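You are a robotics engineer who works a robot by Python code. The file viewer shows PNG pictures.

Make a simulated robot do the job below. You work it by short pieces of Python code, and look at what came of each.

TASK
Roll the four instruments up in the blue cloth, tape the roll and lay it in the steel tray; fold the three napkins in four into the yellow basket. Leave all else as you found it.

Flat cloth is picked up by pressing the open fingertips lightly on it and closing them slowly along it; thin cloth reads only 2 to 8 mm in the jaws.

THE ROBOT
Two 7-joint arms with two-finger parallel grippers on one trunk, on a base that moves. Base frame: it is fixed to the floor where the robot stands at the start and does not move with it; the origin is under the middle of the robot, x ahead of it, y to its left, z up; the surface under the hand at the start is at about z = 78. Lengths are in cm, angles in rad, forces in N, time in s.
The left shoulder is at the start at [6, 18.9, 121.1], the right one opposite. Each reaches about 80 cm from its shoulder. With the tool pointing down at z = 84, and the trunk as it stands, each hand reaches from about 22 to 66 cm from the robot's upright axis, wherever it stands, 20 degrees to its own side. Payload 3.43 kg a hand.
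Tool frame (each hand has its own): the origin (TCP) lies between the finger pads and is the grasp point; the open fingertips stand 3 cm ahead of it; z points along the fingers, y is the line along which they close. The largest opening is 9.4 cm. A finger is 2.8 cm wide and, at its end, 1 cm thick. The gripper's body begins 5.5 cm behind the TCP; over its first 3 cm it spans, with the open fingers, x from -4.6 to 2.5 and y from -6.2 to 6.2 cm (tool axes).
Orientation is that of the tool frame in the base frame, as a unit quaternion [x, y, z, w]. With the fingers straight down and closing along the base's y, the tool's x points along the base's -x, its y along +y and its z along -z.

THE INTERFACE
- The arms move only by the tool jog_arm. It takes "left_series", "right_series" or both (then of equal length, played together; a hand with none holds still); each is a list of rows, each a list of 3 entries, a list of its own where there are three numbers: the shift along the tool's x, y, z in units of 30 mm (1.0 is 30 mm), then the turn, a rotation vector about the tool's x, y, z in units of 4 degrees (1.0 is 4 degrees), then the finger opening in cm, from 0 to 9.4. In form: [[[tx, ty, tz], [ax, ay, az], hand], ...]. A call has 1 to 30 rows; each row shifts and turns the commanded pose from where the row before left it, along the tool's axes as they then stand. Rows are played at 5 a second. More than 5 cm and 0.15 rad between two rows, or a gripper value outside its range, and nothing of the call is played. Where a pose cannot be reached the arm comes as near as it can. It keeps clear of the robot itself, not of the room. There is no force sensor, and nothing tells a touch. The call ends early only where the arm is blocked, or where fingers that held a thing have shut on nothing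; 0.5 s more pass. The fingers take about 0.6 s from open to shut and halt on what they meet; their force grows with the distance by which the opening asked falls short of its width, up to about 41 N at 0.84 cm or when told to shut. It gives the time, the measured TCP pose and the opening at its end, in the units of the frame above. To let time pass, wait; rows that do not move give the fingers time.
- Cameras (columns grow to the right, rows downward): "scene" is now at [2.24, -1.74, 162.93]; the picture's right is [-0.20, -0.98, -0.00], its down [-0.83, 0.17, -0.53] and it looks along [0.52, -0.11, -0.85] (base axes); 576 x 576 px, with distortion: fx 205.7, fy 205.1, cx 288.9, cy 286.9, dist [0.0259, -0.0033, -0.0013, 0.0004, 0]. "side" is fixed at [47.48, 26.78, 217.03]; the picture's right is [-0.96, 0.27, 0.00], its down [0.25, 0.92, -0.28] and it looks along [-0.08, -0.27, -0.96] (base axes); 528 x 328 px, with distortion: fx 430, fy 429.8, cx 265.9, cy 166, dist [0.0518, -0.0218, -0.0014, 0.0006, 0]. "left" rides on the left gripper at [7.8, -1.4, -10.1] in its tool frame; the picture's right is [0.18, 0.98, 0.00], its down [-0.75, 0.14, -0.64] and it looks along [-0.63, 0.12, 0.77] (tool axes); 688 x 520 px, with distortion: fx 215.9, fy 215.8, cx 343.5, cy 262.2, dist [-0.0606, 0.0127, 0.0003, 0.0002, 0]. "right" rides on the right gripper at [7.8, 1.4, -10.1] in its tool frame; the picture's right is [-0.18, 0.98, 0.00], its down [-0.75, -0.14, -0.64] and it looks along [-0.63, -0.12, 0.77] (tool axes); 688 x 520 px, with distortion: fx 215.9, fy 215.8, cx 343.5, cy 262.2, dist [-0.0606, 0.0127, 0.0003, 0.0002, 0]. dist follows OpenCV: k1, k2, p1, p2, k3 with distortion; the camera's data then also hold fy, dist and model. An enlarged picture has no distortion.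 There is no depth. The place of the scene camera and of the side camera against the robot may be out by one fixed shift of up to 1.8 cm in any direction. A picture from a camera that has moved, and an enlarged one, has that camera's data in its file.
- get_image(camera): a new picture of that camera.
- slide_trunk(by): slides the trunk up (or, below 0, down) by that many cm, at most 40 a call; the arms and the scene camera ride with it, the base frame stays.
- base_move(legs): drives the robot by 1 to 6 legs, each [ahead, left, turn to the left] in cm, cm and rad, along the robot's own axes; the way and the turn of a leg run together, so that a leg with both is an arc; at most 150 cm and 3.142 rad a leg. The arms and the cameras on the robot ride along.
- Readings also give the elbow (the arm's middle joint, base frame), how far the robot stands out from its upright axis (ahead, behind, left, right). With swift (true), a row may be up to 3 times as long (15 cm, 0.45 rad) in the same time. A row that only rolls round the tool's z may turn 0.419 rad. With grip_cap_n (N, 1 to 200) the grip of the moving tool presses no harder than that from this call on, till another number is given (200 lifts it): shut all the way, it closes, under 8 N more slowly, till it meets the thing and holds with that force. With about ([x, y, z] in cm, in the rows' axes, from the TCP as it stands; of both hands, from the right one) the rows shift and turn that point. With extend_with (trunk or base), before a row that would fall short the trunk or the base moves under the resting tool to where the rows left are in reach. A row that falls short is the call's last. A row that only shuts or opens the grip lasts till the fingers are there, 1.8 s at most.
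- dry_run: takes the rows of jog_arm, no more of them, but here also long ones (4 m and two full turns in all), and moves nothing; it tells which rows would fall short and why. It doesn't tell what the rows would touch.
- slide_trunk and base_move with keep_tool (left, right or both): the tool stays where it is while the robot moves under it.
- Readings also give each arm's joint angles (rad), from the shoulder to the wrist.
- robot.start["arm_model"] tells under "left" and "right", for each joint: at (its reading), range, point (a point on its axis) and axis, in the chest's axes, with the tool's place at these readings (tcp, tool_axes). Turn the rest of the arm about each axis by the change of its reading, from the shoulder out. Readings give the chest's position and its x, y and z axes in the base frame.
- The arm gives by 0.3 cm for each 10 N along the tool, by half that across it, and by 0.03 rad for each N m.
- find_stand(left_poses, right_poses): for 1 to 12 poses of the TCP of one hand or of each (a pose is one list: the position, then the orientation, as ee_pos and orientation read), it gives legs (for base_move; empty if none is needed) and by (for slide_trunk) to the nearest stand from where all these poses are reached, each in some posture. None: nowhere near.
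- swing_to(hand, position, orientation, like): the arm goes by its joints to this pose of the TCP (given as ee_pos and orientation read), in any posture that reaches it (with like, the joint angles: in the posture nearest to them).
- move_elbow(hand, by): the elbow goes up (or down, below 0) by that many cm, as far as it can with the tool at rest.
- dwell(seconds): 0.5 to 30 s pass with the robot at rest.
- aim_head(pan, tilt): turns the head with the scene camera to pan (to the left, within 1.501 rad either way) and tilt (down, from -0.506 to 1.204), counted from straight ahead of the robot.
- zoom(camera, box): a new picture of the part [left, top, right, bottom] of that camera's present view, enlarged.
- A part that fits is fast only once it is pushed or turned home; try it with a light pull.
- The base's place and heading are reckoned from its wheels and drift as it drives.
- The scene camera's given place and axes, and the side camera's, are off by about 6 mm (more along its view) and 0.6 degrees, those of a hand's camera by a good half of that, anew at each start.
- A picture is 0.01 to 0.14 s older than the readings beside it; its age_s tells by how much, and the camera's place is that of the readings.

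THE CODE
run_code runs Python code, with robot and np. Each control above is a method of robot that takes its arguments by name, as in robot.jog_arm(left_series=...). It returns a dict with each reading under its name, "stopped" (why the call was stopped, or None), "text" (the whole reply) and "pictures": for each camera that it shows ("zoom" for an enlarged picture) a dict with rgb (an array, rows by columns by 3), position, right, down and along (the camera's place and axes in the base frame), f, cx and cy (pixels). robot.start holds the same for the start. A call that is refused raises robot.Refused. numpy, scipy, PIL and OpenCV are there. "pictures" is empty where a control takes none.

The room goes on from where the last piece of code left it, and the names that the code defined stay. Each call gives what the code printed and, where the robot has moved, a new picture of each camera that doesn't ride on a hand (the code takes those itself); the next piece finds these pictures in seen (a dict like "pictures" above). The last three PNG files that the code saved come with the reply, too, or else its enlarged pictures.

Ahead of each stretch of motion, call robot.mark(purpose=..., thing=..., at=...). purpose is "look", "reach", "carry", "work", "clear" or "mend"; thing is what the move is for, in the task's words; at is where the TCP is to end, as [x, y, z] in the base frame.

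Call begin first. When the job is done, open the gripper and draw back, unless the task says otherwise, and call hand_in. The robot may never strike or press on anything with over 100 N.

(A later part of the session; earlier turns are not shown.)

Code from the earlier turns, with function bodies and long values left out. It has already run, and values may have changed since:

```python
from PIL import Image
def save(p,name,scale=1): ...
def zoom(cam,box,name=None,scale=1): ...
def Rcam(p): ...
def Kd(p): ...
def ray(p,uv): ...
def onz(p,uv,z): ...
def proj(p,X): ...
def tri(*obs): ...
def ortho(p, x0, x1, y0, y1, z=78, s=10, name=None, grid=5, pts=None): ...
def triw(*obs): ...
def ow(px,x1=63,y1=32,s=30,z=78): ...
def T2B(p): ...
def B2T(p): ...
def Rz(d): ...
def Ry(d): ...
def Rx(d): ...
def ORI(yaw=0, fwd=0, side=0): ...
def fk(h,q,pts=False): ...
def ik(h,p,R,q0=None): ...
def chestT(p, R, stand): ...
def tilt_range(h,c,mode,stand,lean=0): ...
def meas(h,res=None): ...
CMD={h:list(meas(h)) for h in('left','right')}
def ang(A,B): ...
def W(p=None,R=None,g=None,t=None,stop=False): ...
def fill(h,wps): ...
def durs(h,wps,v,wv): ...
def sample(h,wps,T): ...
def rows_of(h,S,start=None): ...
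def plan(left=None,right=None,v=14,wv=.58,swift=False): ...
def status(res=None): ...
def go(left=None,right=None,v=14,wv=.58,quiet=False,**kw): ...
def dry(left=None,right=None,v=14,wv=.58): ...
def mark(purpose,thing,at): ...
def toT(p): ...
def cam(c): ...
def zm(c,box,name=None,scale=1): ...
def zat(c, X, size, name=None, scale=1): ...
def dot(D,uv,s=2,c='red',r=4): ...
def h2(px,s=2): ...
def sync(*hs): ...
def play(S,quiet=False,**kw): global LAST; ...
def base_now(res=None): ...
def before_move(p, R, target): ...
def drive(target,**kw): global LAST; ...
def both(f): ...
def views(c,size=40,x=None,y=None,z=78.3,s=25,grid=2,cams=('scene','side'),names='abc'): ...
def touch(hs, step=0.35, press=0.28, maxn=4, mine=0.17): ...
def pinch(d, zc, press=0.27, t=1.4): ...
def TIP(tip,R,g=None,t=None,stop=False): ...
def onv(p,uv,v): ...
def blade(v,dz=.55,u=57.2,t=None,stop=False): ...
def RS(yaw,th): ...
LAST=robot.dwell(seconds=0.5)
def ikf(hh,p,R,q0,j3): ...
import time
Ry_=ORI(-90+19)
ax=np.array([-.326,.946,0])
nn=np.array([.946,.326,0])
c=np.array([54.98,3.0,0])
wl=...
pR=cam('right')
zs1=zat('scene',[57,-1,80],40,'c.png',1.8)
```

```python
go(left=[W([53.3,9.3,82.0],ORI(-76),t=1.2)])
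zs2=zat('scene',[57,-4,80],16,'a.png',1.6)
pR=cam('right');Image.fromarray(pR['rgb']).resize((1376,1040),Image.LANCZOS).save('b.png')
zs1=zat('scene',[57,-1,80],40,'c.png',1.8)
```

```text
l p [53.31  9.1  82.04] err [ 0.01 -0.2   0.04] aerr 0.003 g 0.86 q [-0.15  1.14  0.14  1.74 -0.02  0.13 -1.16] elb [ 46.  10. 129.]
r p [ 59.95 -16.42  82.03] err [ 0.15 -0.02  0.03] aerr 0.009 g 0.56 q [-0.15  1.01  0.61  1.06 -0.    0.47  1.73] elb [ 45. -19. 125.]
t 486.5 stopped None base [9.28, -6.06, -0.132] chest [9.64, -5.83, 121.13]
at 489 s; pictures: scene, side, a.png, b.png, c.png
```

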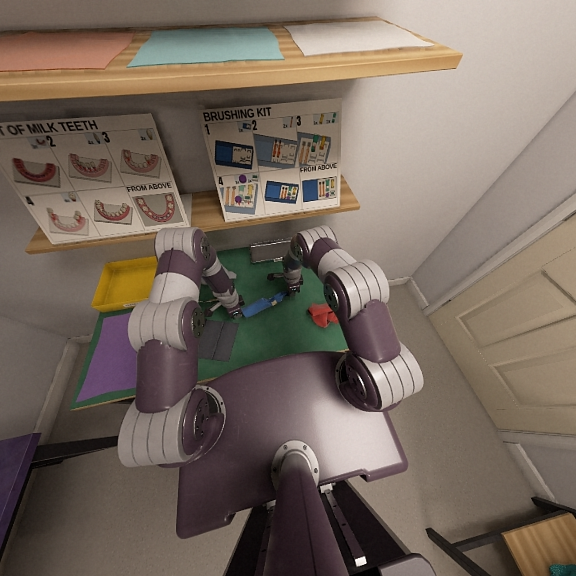

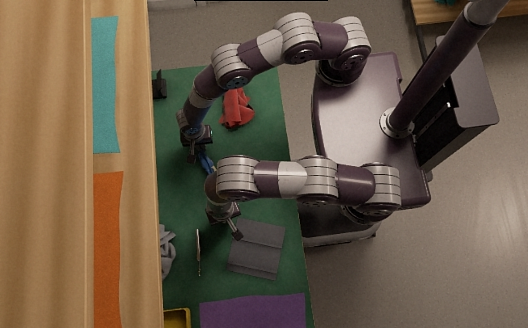

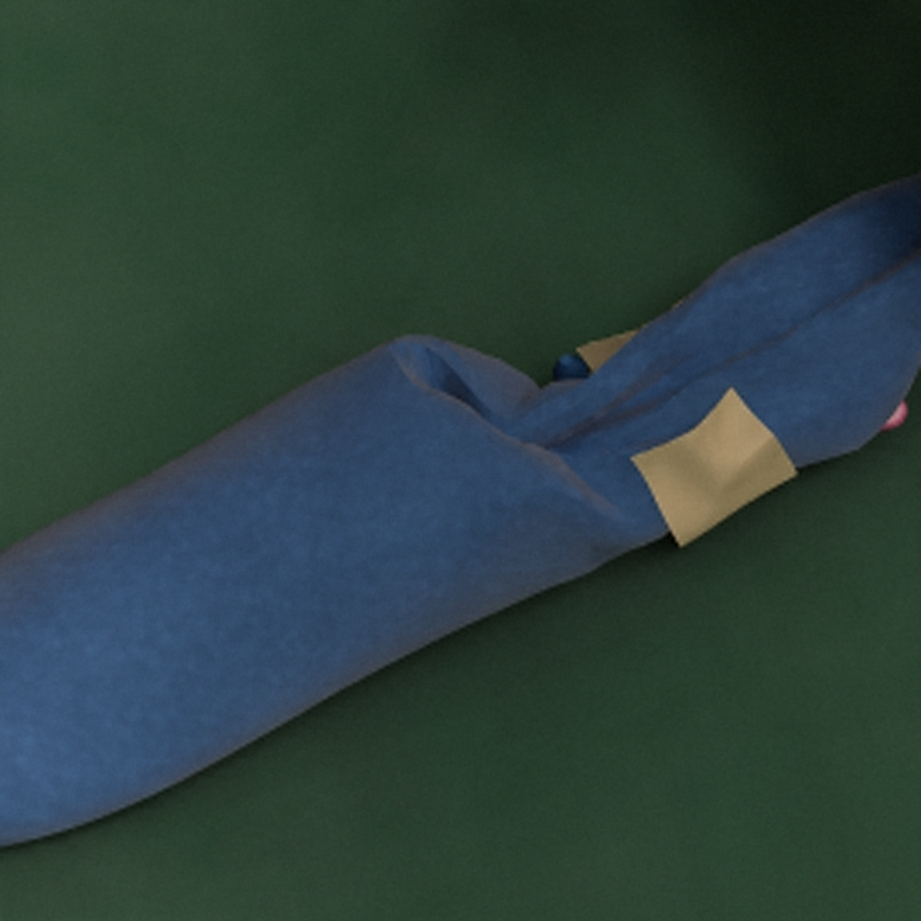

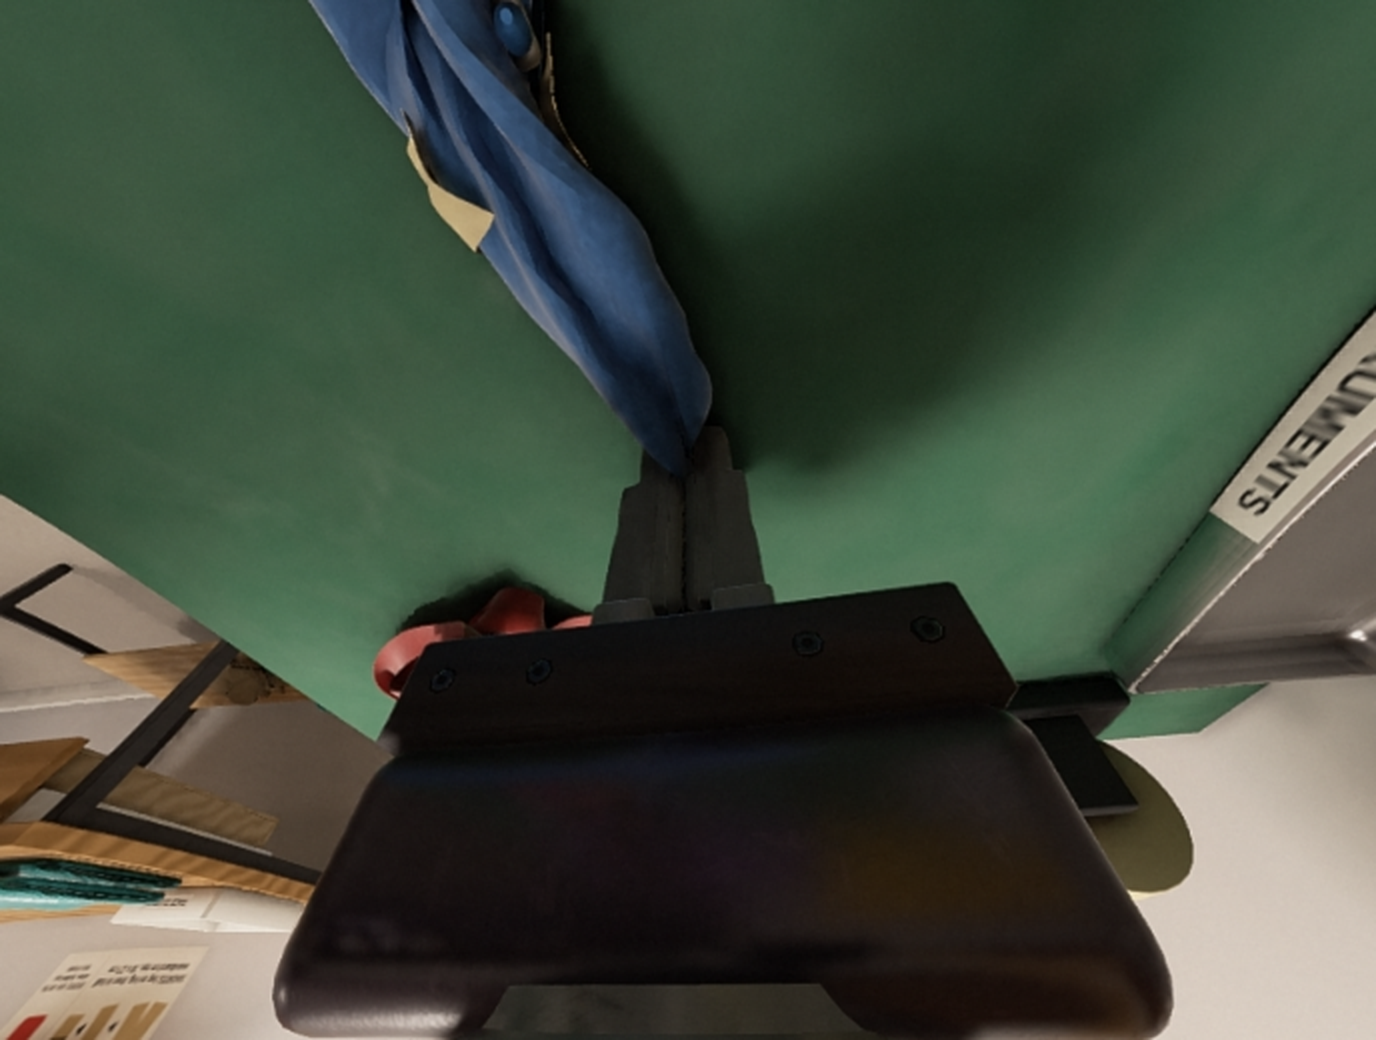

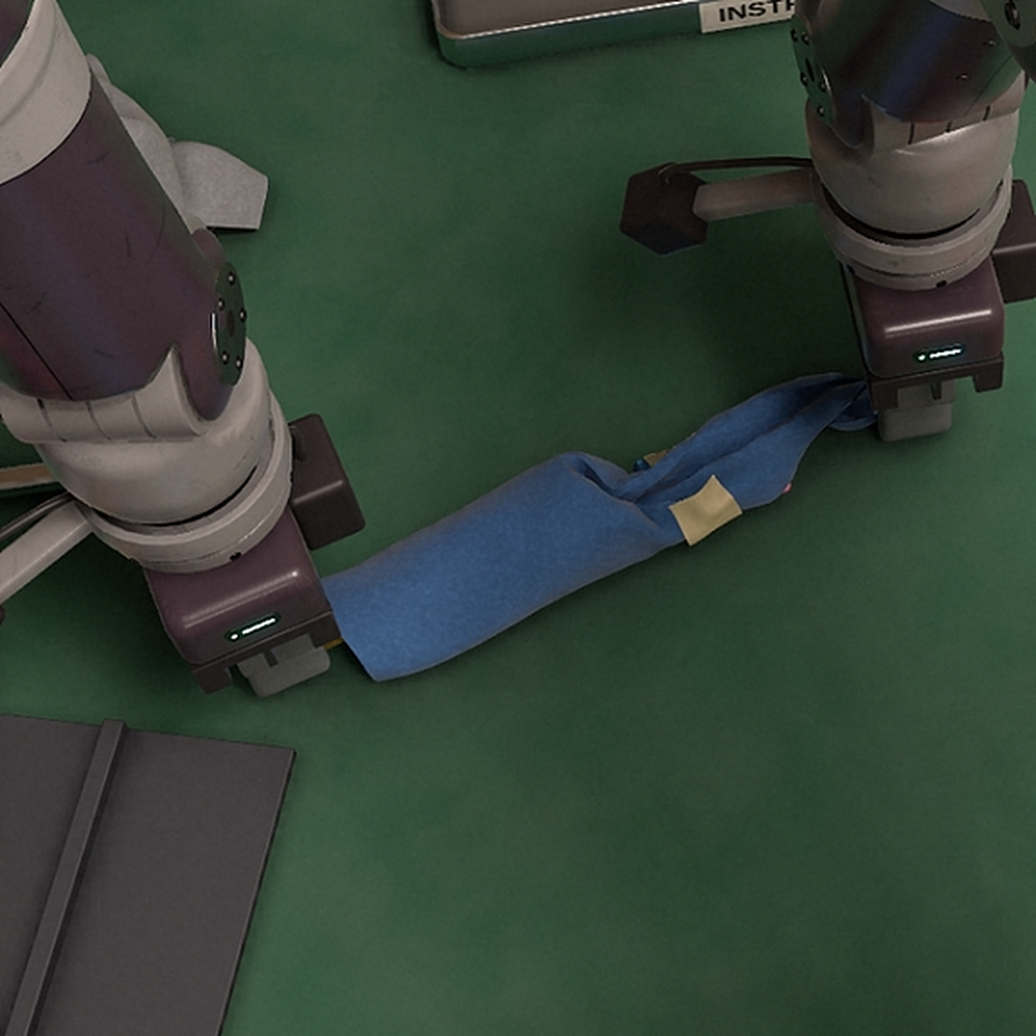

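```python
wl=[W([53.3,9.3,81.4],t=.4),W(g=1.7,t=.6),W([52.8,11.5,82.0],t=.6),W([52.8,11.5,86.5],ORI(-76),5,t=.8),W(t=1.6)]
wr=[W(t=.4),W(t=.6),W(t=.6),W([60.2,-17.8,82.0],t=.8),W([61.0,-21.0,82.0],t=1.6)]
mark('mend','blue cloth roll',[61,-21,82])
go(left=wl,right=wr)
zl2=zm('left',[250,130,440,310],'a.png',1.4)
pR=cam('right');Image.fromarray(pR['rgb']).resize((1376,1040),Image.LANCZOS).save('b.png')
zs1=zat('scene',[57,-4,80],40,'c.png',1.8)
```

```text
l p [52.73 11.37 86.58] err [-0.07 -0.13  0.08] aerr 0.002 g 4.98 q [-0.09  0.99  0.15  1.86 -0.01  0.15 -1.22] elb [ 45.  12. 133.]
r p [ 61.1  -20.97  82.02] err [0.1  0.03 0.02] aerr 0.009 g 0.56 q [-0.05  1.03  0.59  1.04 -0.    0.49  1.63] elb [ 45. -22. 125.]
t 493.6 stopped None base [9.28, -6.06, -0.132] chest [9.64, -5.84, 121.13]
at 495 s; pictures: scene, side, a.png, b.png, c.png
```

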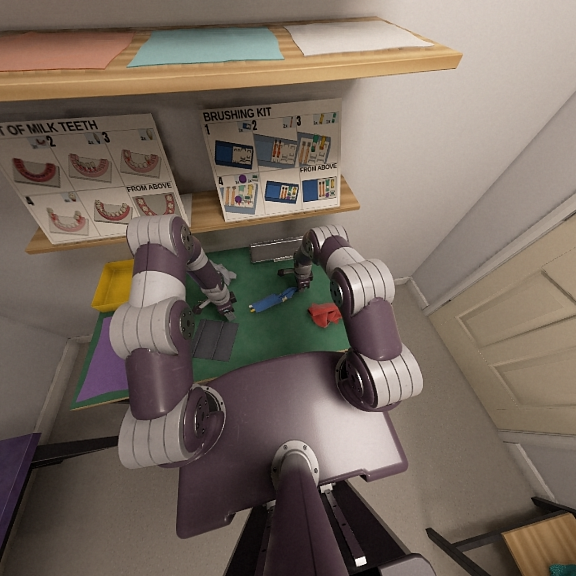

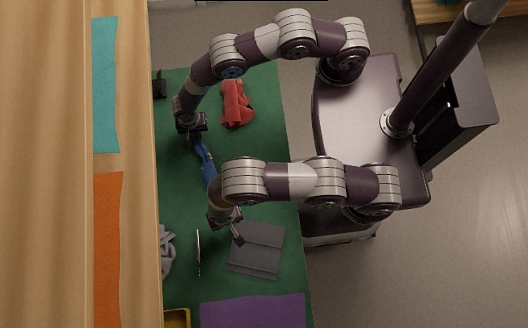

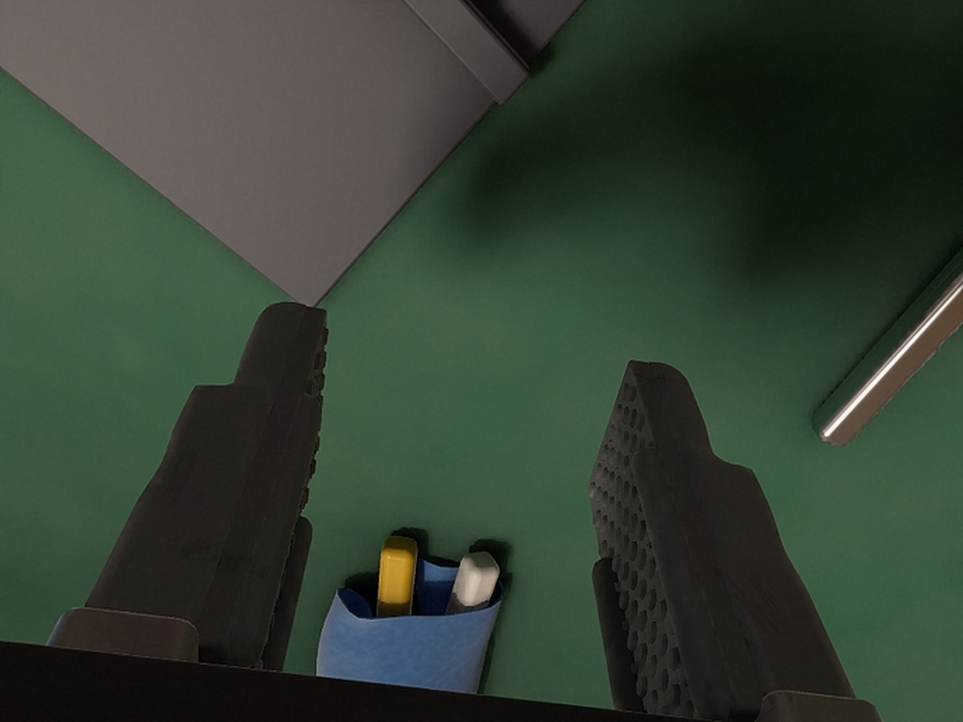

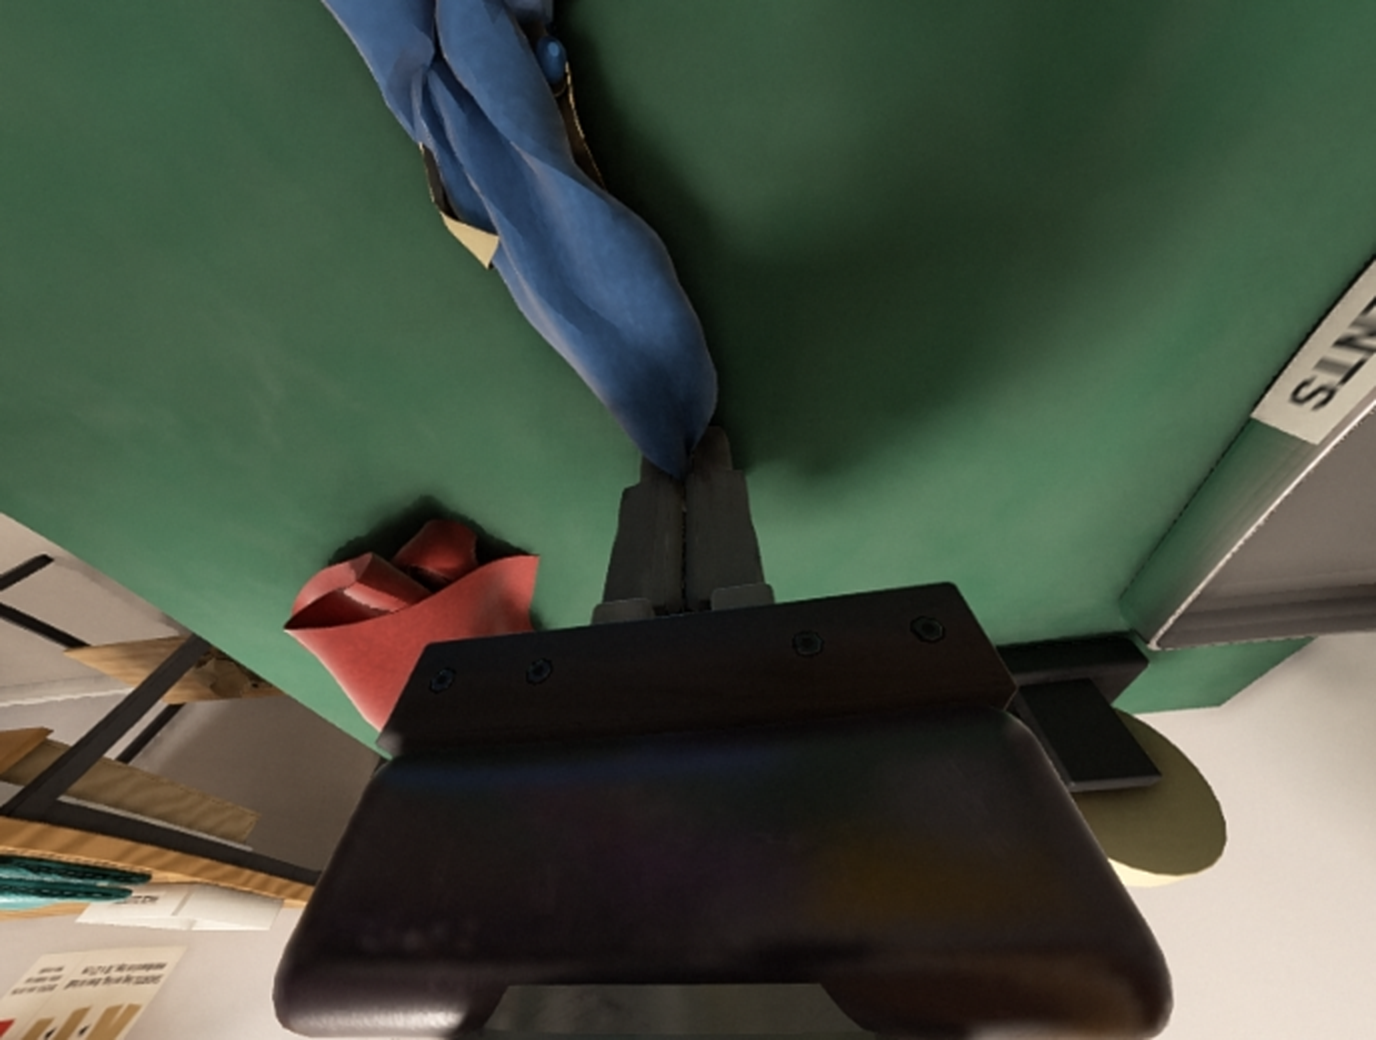

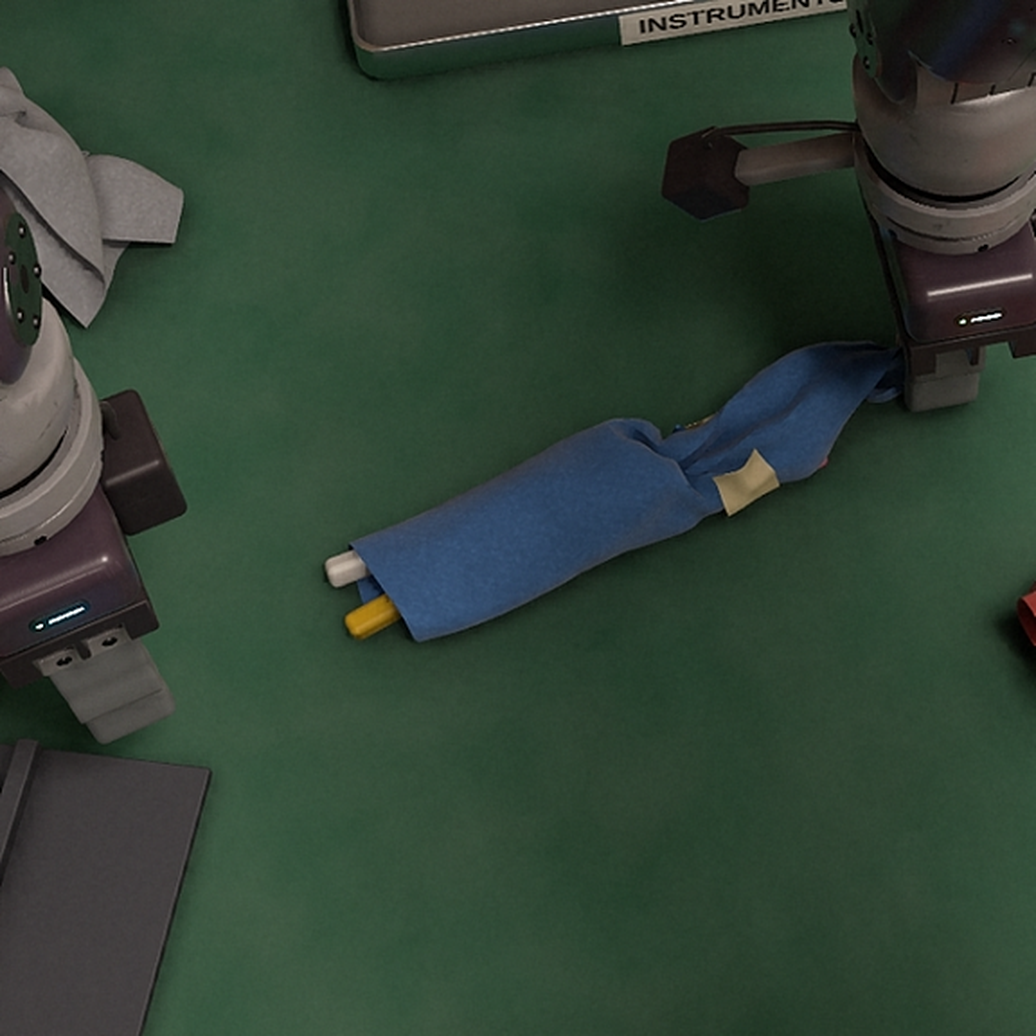

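```python
for n,a,z in[('near fold',(418,640),79.3),('far fold',(352,541),80),('yellow end',(350,628),79.5),('white end',(327,572),79.5),('pocket',(685,470),81)]:
    print(n,onz(zs1,h2(a,1.8),z).round(2))
go(left=[W([54.8,3.0,86.5],ORI(-72),6.5,t=1.2)])
pL=cam('left');ortho(pL,48,66,-14,10,z=79.0,s=40,name='a.png',grid=1)
zl1=zm('left',[250,130,440,310],'b.png',1.4)
```

```text
near fold [53.14  0.31 79.3 ]
far fold [57.44  2.25 80.  ]
yellow end [54.05  2.76 79.5 ]
white end [56.58  3.38 79.5 ]
pocket [ 57.41 -10.77  81.  ]
l p [54.79  2.76 86.52] err [-0.01 -0.24  0.02] aerr 0.005 g 6.6 q [-0.3   1.05  0.11  1.71 -0.01  0.28 -0.96] elb [ 44.   6. 132.]
r p [ 61.1  -20.98  82.02] err [0.1  0.02 0.02] aerr 0.009 g 0.56 q [-0.05  1.03  0.59  1.04 -0.    0.49  1.63] elb [ 45. -22. 125.]
t 496.4 stopped None base [9.28, -6.06, -0.132] chest [9.64, -5.87, 121.13]
at 497 s; pictures: scene, side, a.png, b.png
```

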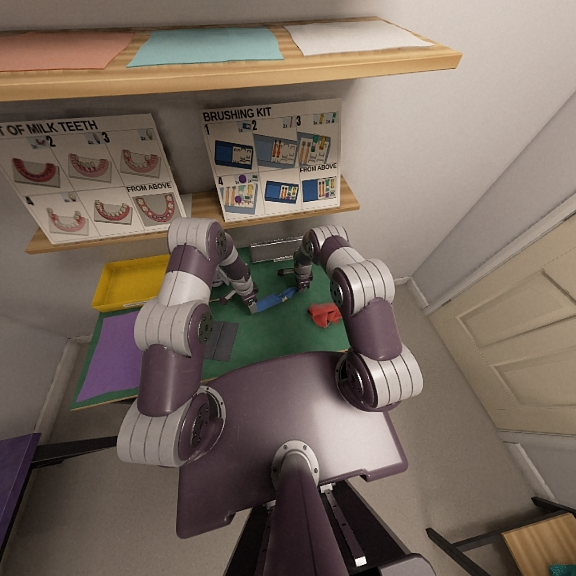

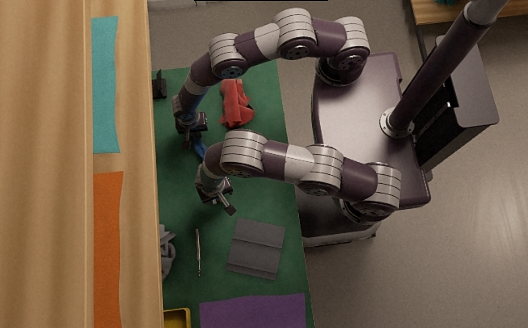

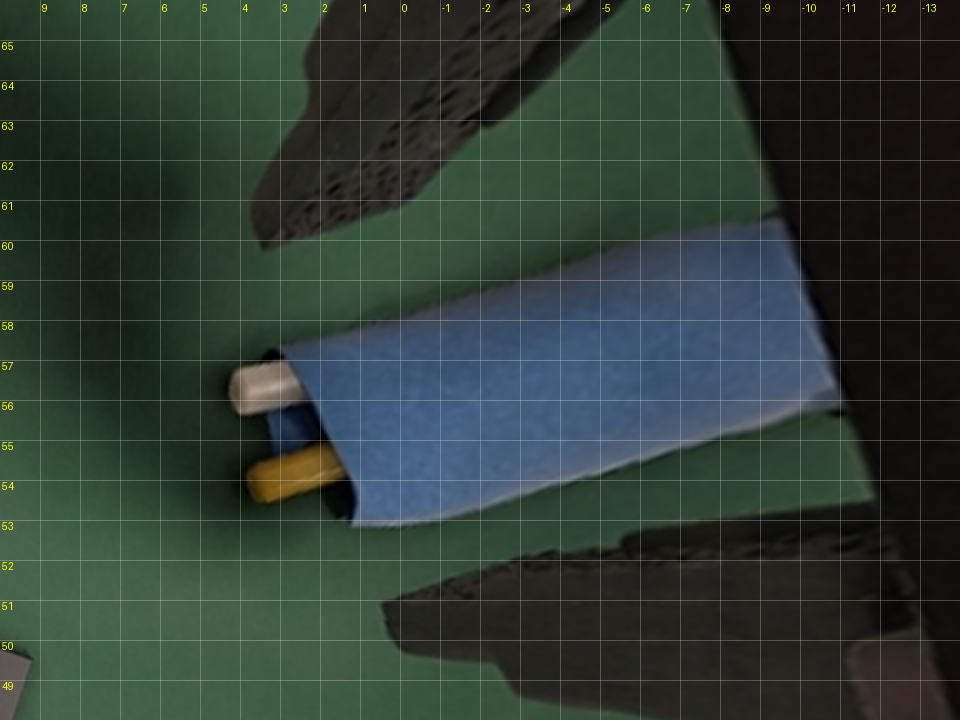

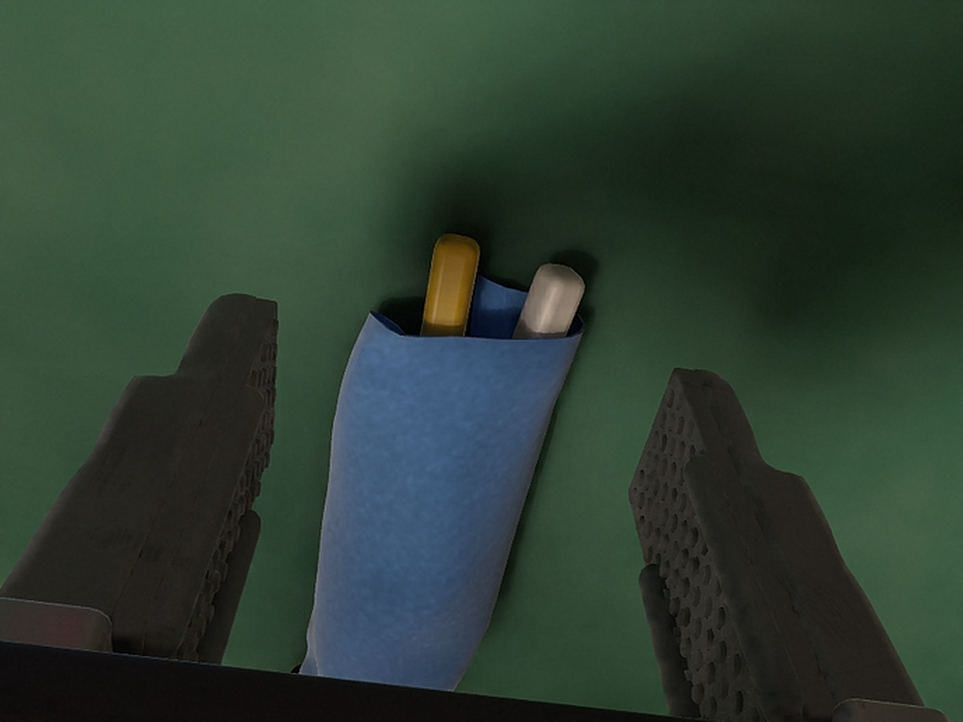

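```python
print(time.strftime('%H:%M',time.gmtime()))
Ry_=ORI(-73);c=np.array([54.2,2.95,0]);nn=np.array([.956,.292,0]);ax=np.array([-.292,.956,0])
wl=[W(c-.3*nn+[0,0,83.3],Ry_,1.9,t=.8),W(c-.3*nn+[0,0,81.15],Ry_,1.9,t=.8,stop=True),W(c+[0,0,81.15],Ry_,0,t=.8),W(t=.4)]
mark('mend','yellow instrument out of the roll',[52.5,9,82])
go(left=wl)
def give():
    return [(meas(h)[0]-CMD[h][0]).round(2) for h in('left','right')],LAST['left_grip_width'],LAST['right_grip_width']
if LAST['left_grip_width']>.7:
    for d,t in((4.0,1.4),(5.2,.6),(6.2,.6),(7.2,.6)):
        go(left=[W(c+d*ax+[0,0,82.0],t=t)],quiet=True);g_=give();print(d,g_)
        if g_[0][1][1]>.85: break
pR=cam('right');Image.fromarray(pR['rgb']).resize((1376,1040),Image.LANCZOS).save('b.png')
zs1=zat('scene',[57,-4,80],40,'c.png',1.8)
```

```text
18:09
STOPPED rows 0 14 stopped in row 9 (left hand): the arm was blocked; the commanded pose is now the measured one []
l p [54.16  2.62 81.48] err [-0.04 -0.33  0.33] aerr 0.013 g 1.39 q [-0.31  1.17  0.14  1.63 -0.03  0.18 -0.94] elb [ 45.   5. 128.]
r p [ 61.1  -20.99  82.01] err [0.1  0.01 0.01] aerr 0.009 g 0.56 q [-0.05  1.03  0.59  1.04 -0.    0.49  1.63] elb [ 45. -22. 125.]
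t 499.2 stopped stopped in row 9 (left hand): the arm was blocked; the commanded pose is now the measured one base [9.28, -6.06, -0.132] chest [9.62, -5.87, 121.12]
Traceback (most recent call last):
  File "code134", line 5, in <module>
    go(left=wl)
    ~~^^^^^^^^^
  File "code11", line 82, in go
    return play(plan(left,right,v,wv,kw.get('swift',False)),quiet,**kw)
  File "code24", line 12, in play
    raise RuntimeError('stopped')
RuntimeError: stopped
at 499 s; pictures: scene, side
```

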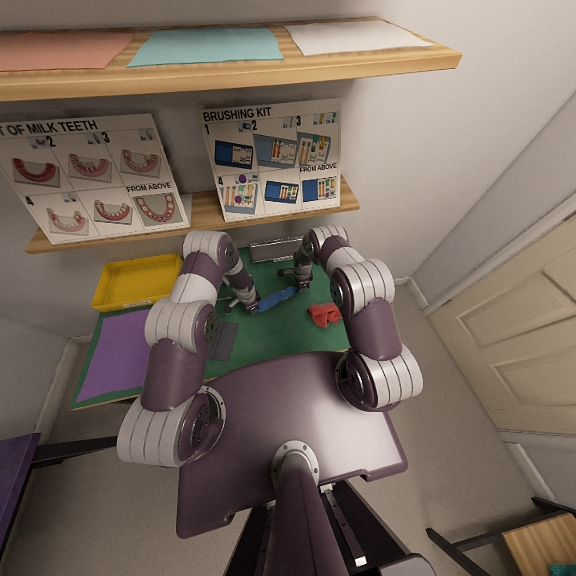

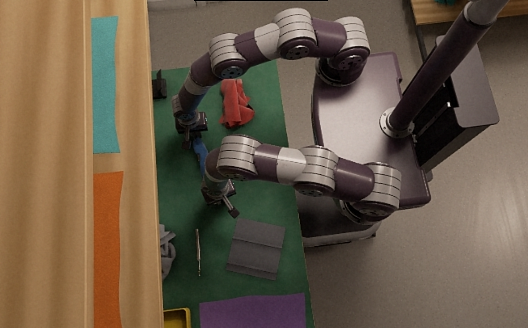

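```python
zl1=zm('left',[280,150,420,290],'a.png',1.4)
zs1=zat('scene',[57,-4,80],36,'b.png',1.6)
```

```text
at 502 s; pictures: a.png, b.png
```

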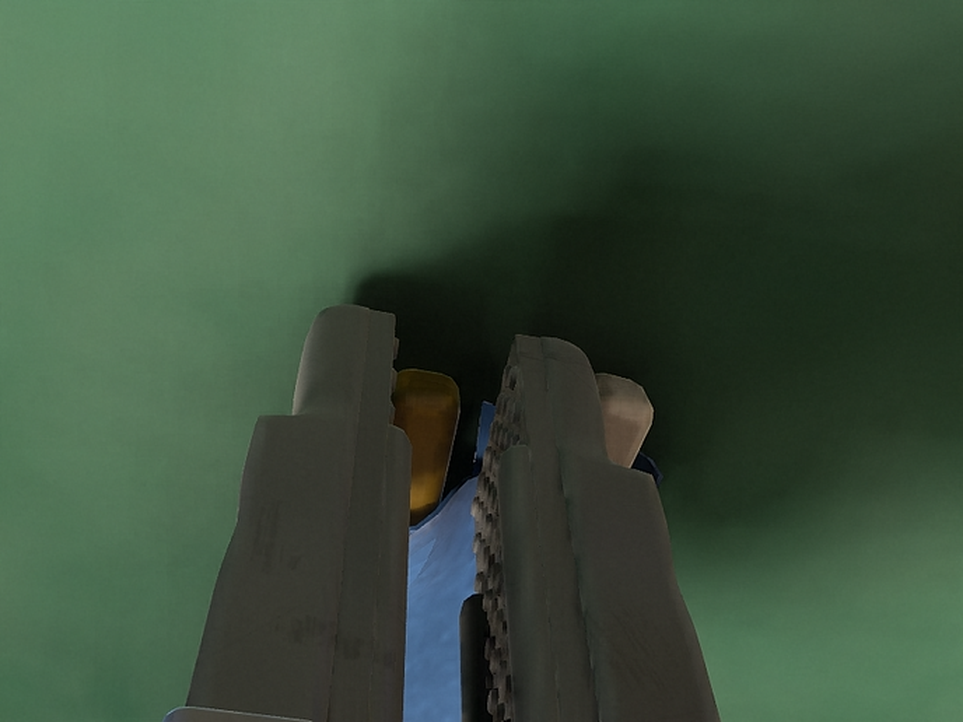

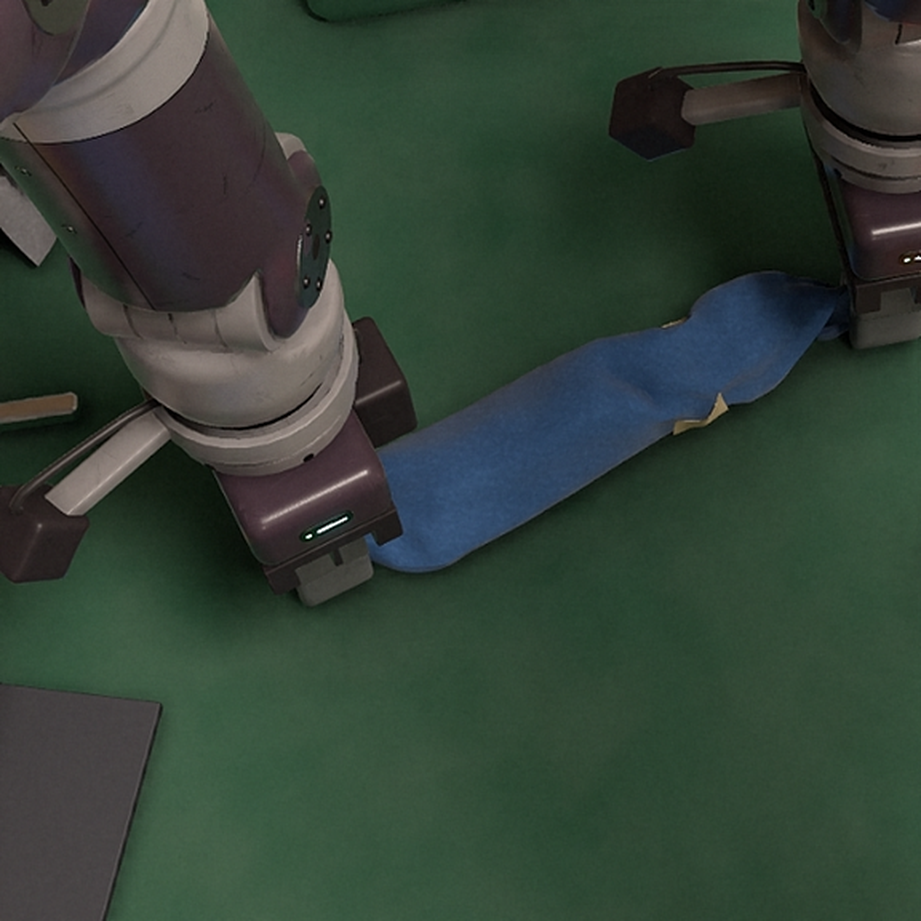

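```python
pR=cam('right');Image.fromarray(pR['rgb']).resize((1376,1040),Image.LANCZOS).save('a.png')
zs2=zat('scene',[58,-11,80],16,'b.png',1.6)
zat('side',[58,-11,80],24,'c.png',1.6)
```

```text
at 502 s; pictures: a.png, b.png, c.png
```

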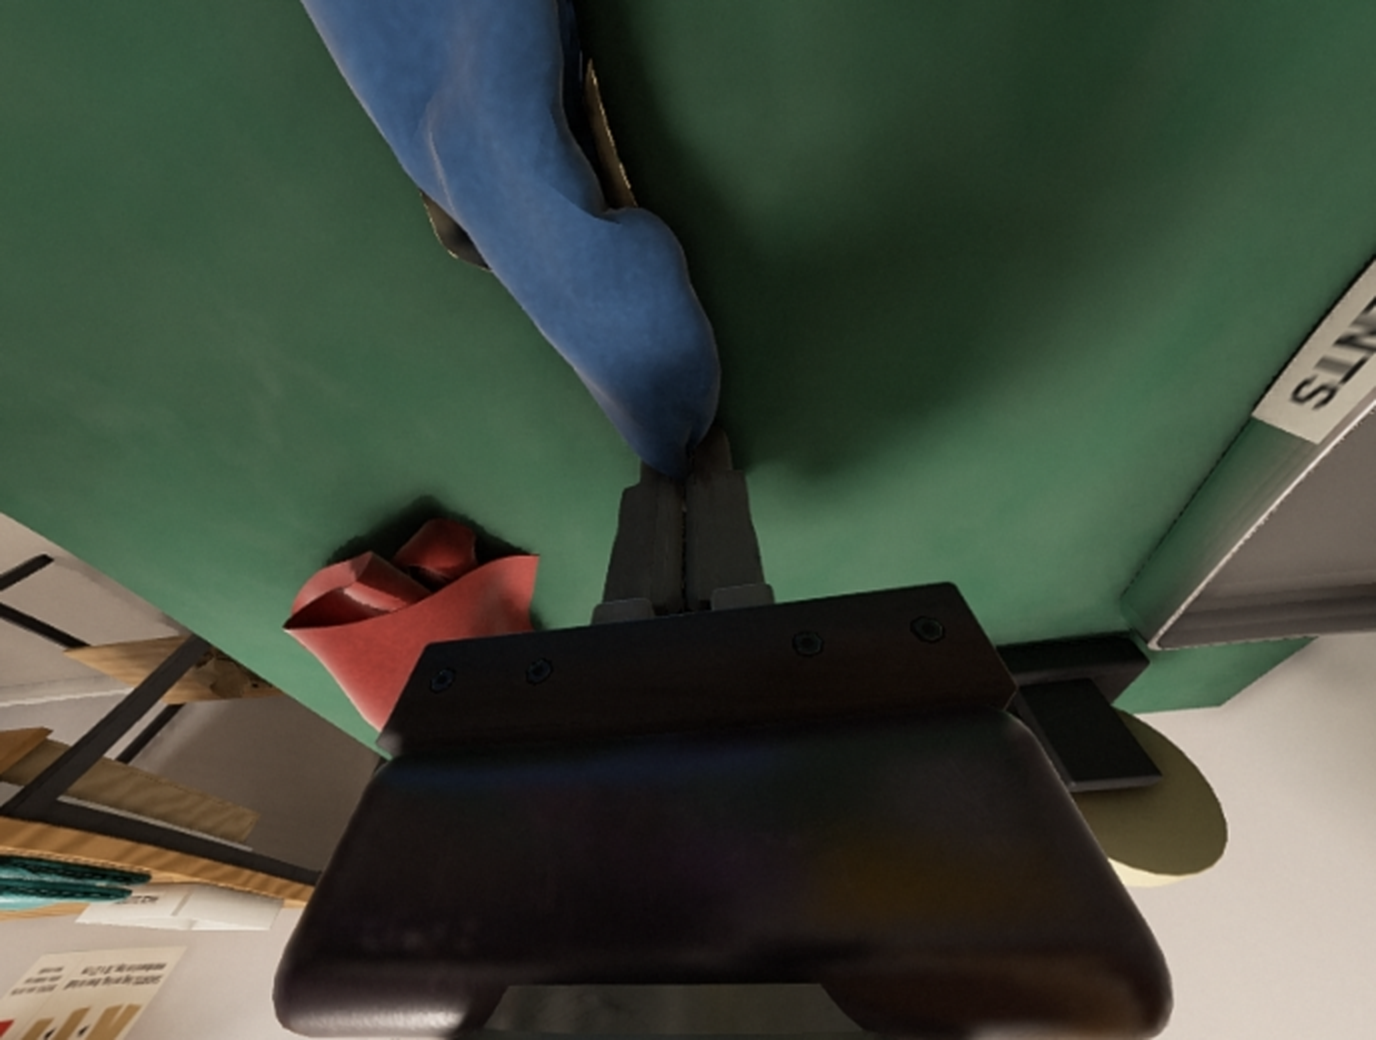

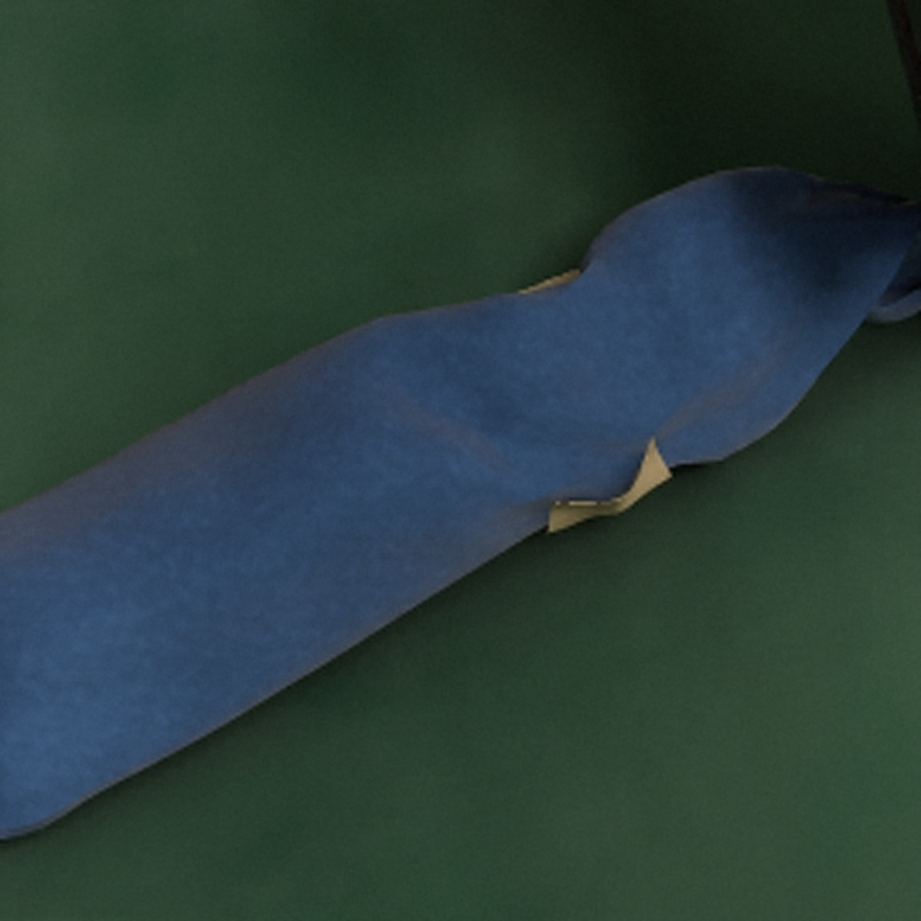

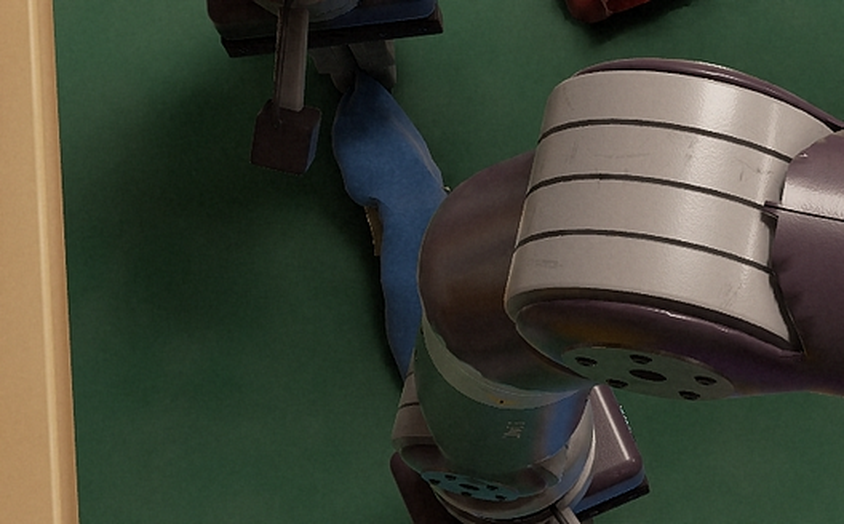

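```python
def give():
    return [(meas(h)[0]-CMD[h][0]).round(2) for h in('left','right')],LAST['left_grip_width'],LAST['right_grip_width']
c=np.array([53.85,3.2,0])
go(left=[W(c+[0,0,81.35],Ry_,1.4,t=.4),W(c+[0,0,81.2],Ry_,0,t=.8),W(t=.4)])
if LAST['left_grip_width']>.7:
    for d,t in((3.0,1.2),(4.5,.6),(6.0,.6),(7.2,.6)):
        go(left=[W(c+d*ax+[0,0,81.9],t=t)],quiet=True);g_=give();print(d,g_)
        if g_[0][1][1]>.5: break
pR=cam('right');Image.fromarray(pR['rgb']).resize((1376,1040),Image.LANCZOS).save('b.png')
zs1=zat('scene',[57,-4,80],40,'c.png',1.8)
```

```text
STOPPED rows 0 8 stopped in row 4 (left hand): the arm was blocked; the commanded pose is now the measured one []
l p [53.94  3.1  81.49] err [ 0.09 -0.1   0.29] aerr 0.006 g 0.92 q [-0.3   1.17  0.15  1.64 -0.02  0.18 -0.96] elb [ 45.   6. 128.]
r p [ 61.12 -20.99  82.01] err [0.12 0.01 0.01] aerr 0.009 g 0.56 q [-0.05  1.03  0.59  1.04 -0.    0.49  1.63] elb [ 45. -22. 125.]
t 503.4 stopped stopped in row 4 (left hand): the arm was blocked; the commanded pose is now the measured one base [9.28, -6.06, -0.132] chest [9.65, -5.88, 121.12]
Traceback (most recent call last):
  File "code137", line 4, in <module>
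    go(left=[W(c+[0,0,81.35],Ry_,1.4,t=.4),W(c+[0,0,81.2],Ry_,0,t=.8),W(t=.4)])
    ~~^^^^^^^^^^^^^^^^^^^^^^^^^^^^^^^^^^^^^^^^^^^^^^^^^^^^^^^^^^^^^^^^^^^^^^^^^
  File "code11", line 82, in go
    return play(plan(left,right,v,wv,kw.get('swift',False)),quiet,**kw)
  File "code24", line 12, in play
    raise RuntimeError('stopped')
RuntimeError: stopped
at 503 s; pictures: scene, side
```

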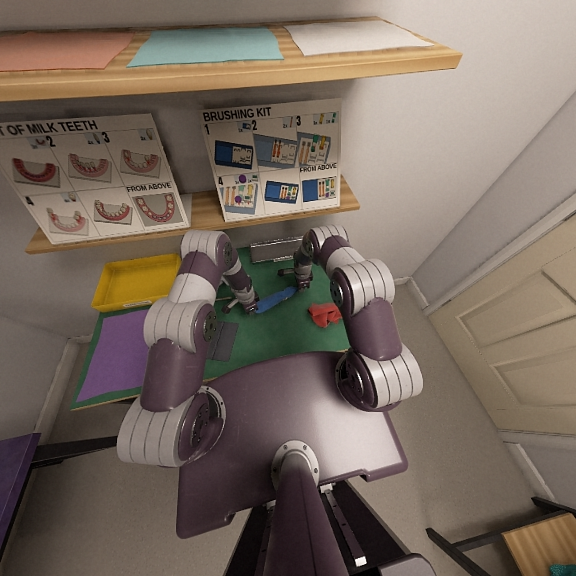

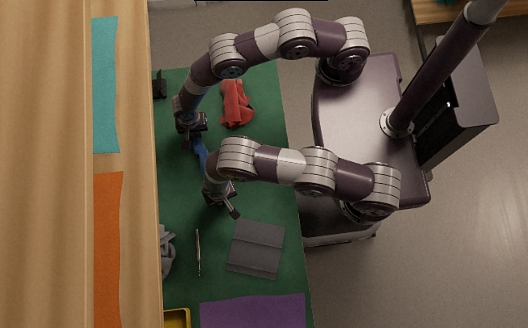

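```python
CMD['left'][2]=0;c=np.r_[CMD['left'][0][:2],0]
go(left=[W(c+[0,0,81.9],Ry_,0,t=.6)])
zl1=zm('left',[280,150,420,290],'a.png',1.2)
if LAST['left_grip_width']>.7:
    for d,t in((3.0,1.2),(4.5,.6),(6.0,.6),(7.2,.6)):
        go(left=[W(c+d*ax+[0,0,82.1],t=t)],quiet=True);g_=give();print(d,g_)
        if g_[0][1][1]>.5: break
pR=cam('right');Image.fromarray(pR['rgb']).resize((1376,1040),Image.LANCZOS).save('b.png')
zs1=zat('scene',[57,-4,80],40,'c.png',1.8)
```

```text
l p [53.93  3.08 81.92] err [-0.01 -0.02  0.02] aerr 0.006 g 0.86 q [-0.3   1.16  0.15  1.65 -0.02  0.18 -0.96] elb [ 45.   6. 129.]
r p [ 61.1  -20.98  82.02] err [0.1  0.02 0.02] aerr 0.009 g 0.56 q [-0.05  1.03  0.59  1.04 -0.    0.49  1.63] elb [ 45. -22. 125.]
t 507.2 stopped None base [9.28, -6.06, -0.132] chest [9.64, -5.87, 121.13]
3.0 ([array([ 0.07, -0.03,  0.05]), array([0.09, 0.08, 0.  ])], 0.86, 0.56)
4.5 ([array([ 0.1 , -0.19,  0.06]), array([ 0.01,  0.17, -0.05])], 0.86, 0.56)
6.0 ([array([ 0.09, -0.16,  0.07]), array([-0.01,  0.26, -0.05])], 0.86, 0.56)
7.2 ([array([ 0.12, -0.22,  0.05]), array([-0.01,  0.26, -0.05])], 0.86, 0.56)
at 513 s; pictures: scene, side, a.png, b.png, c.png
```

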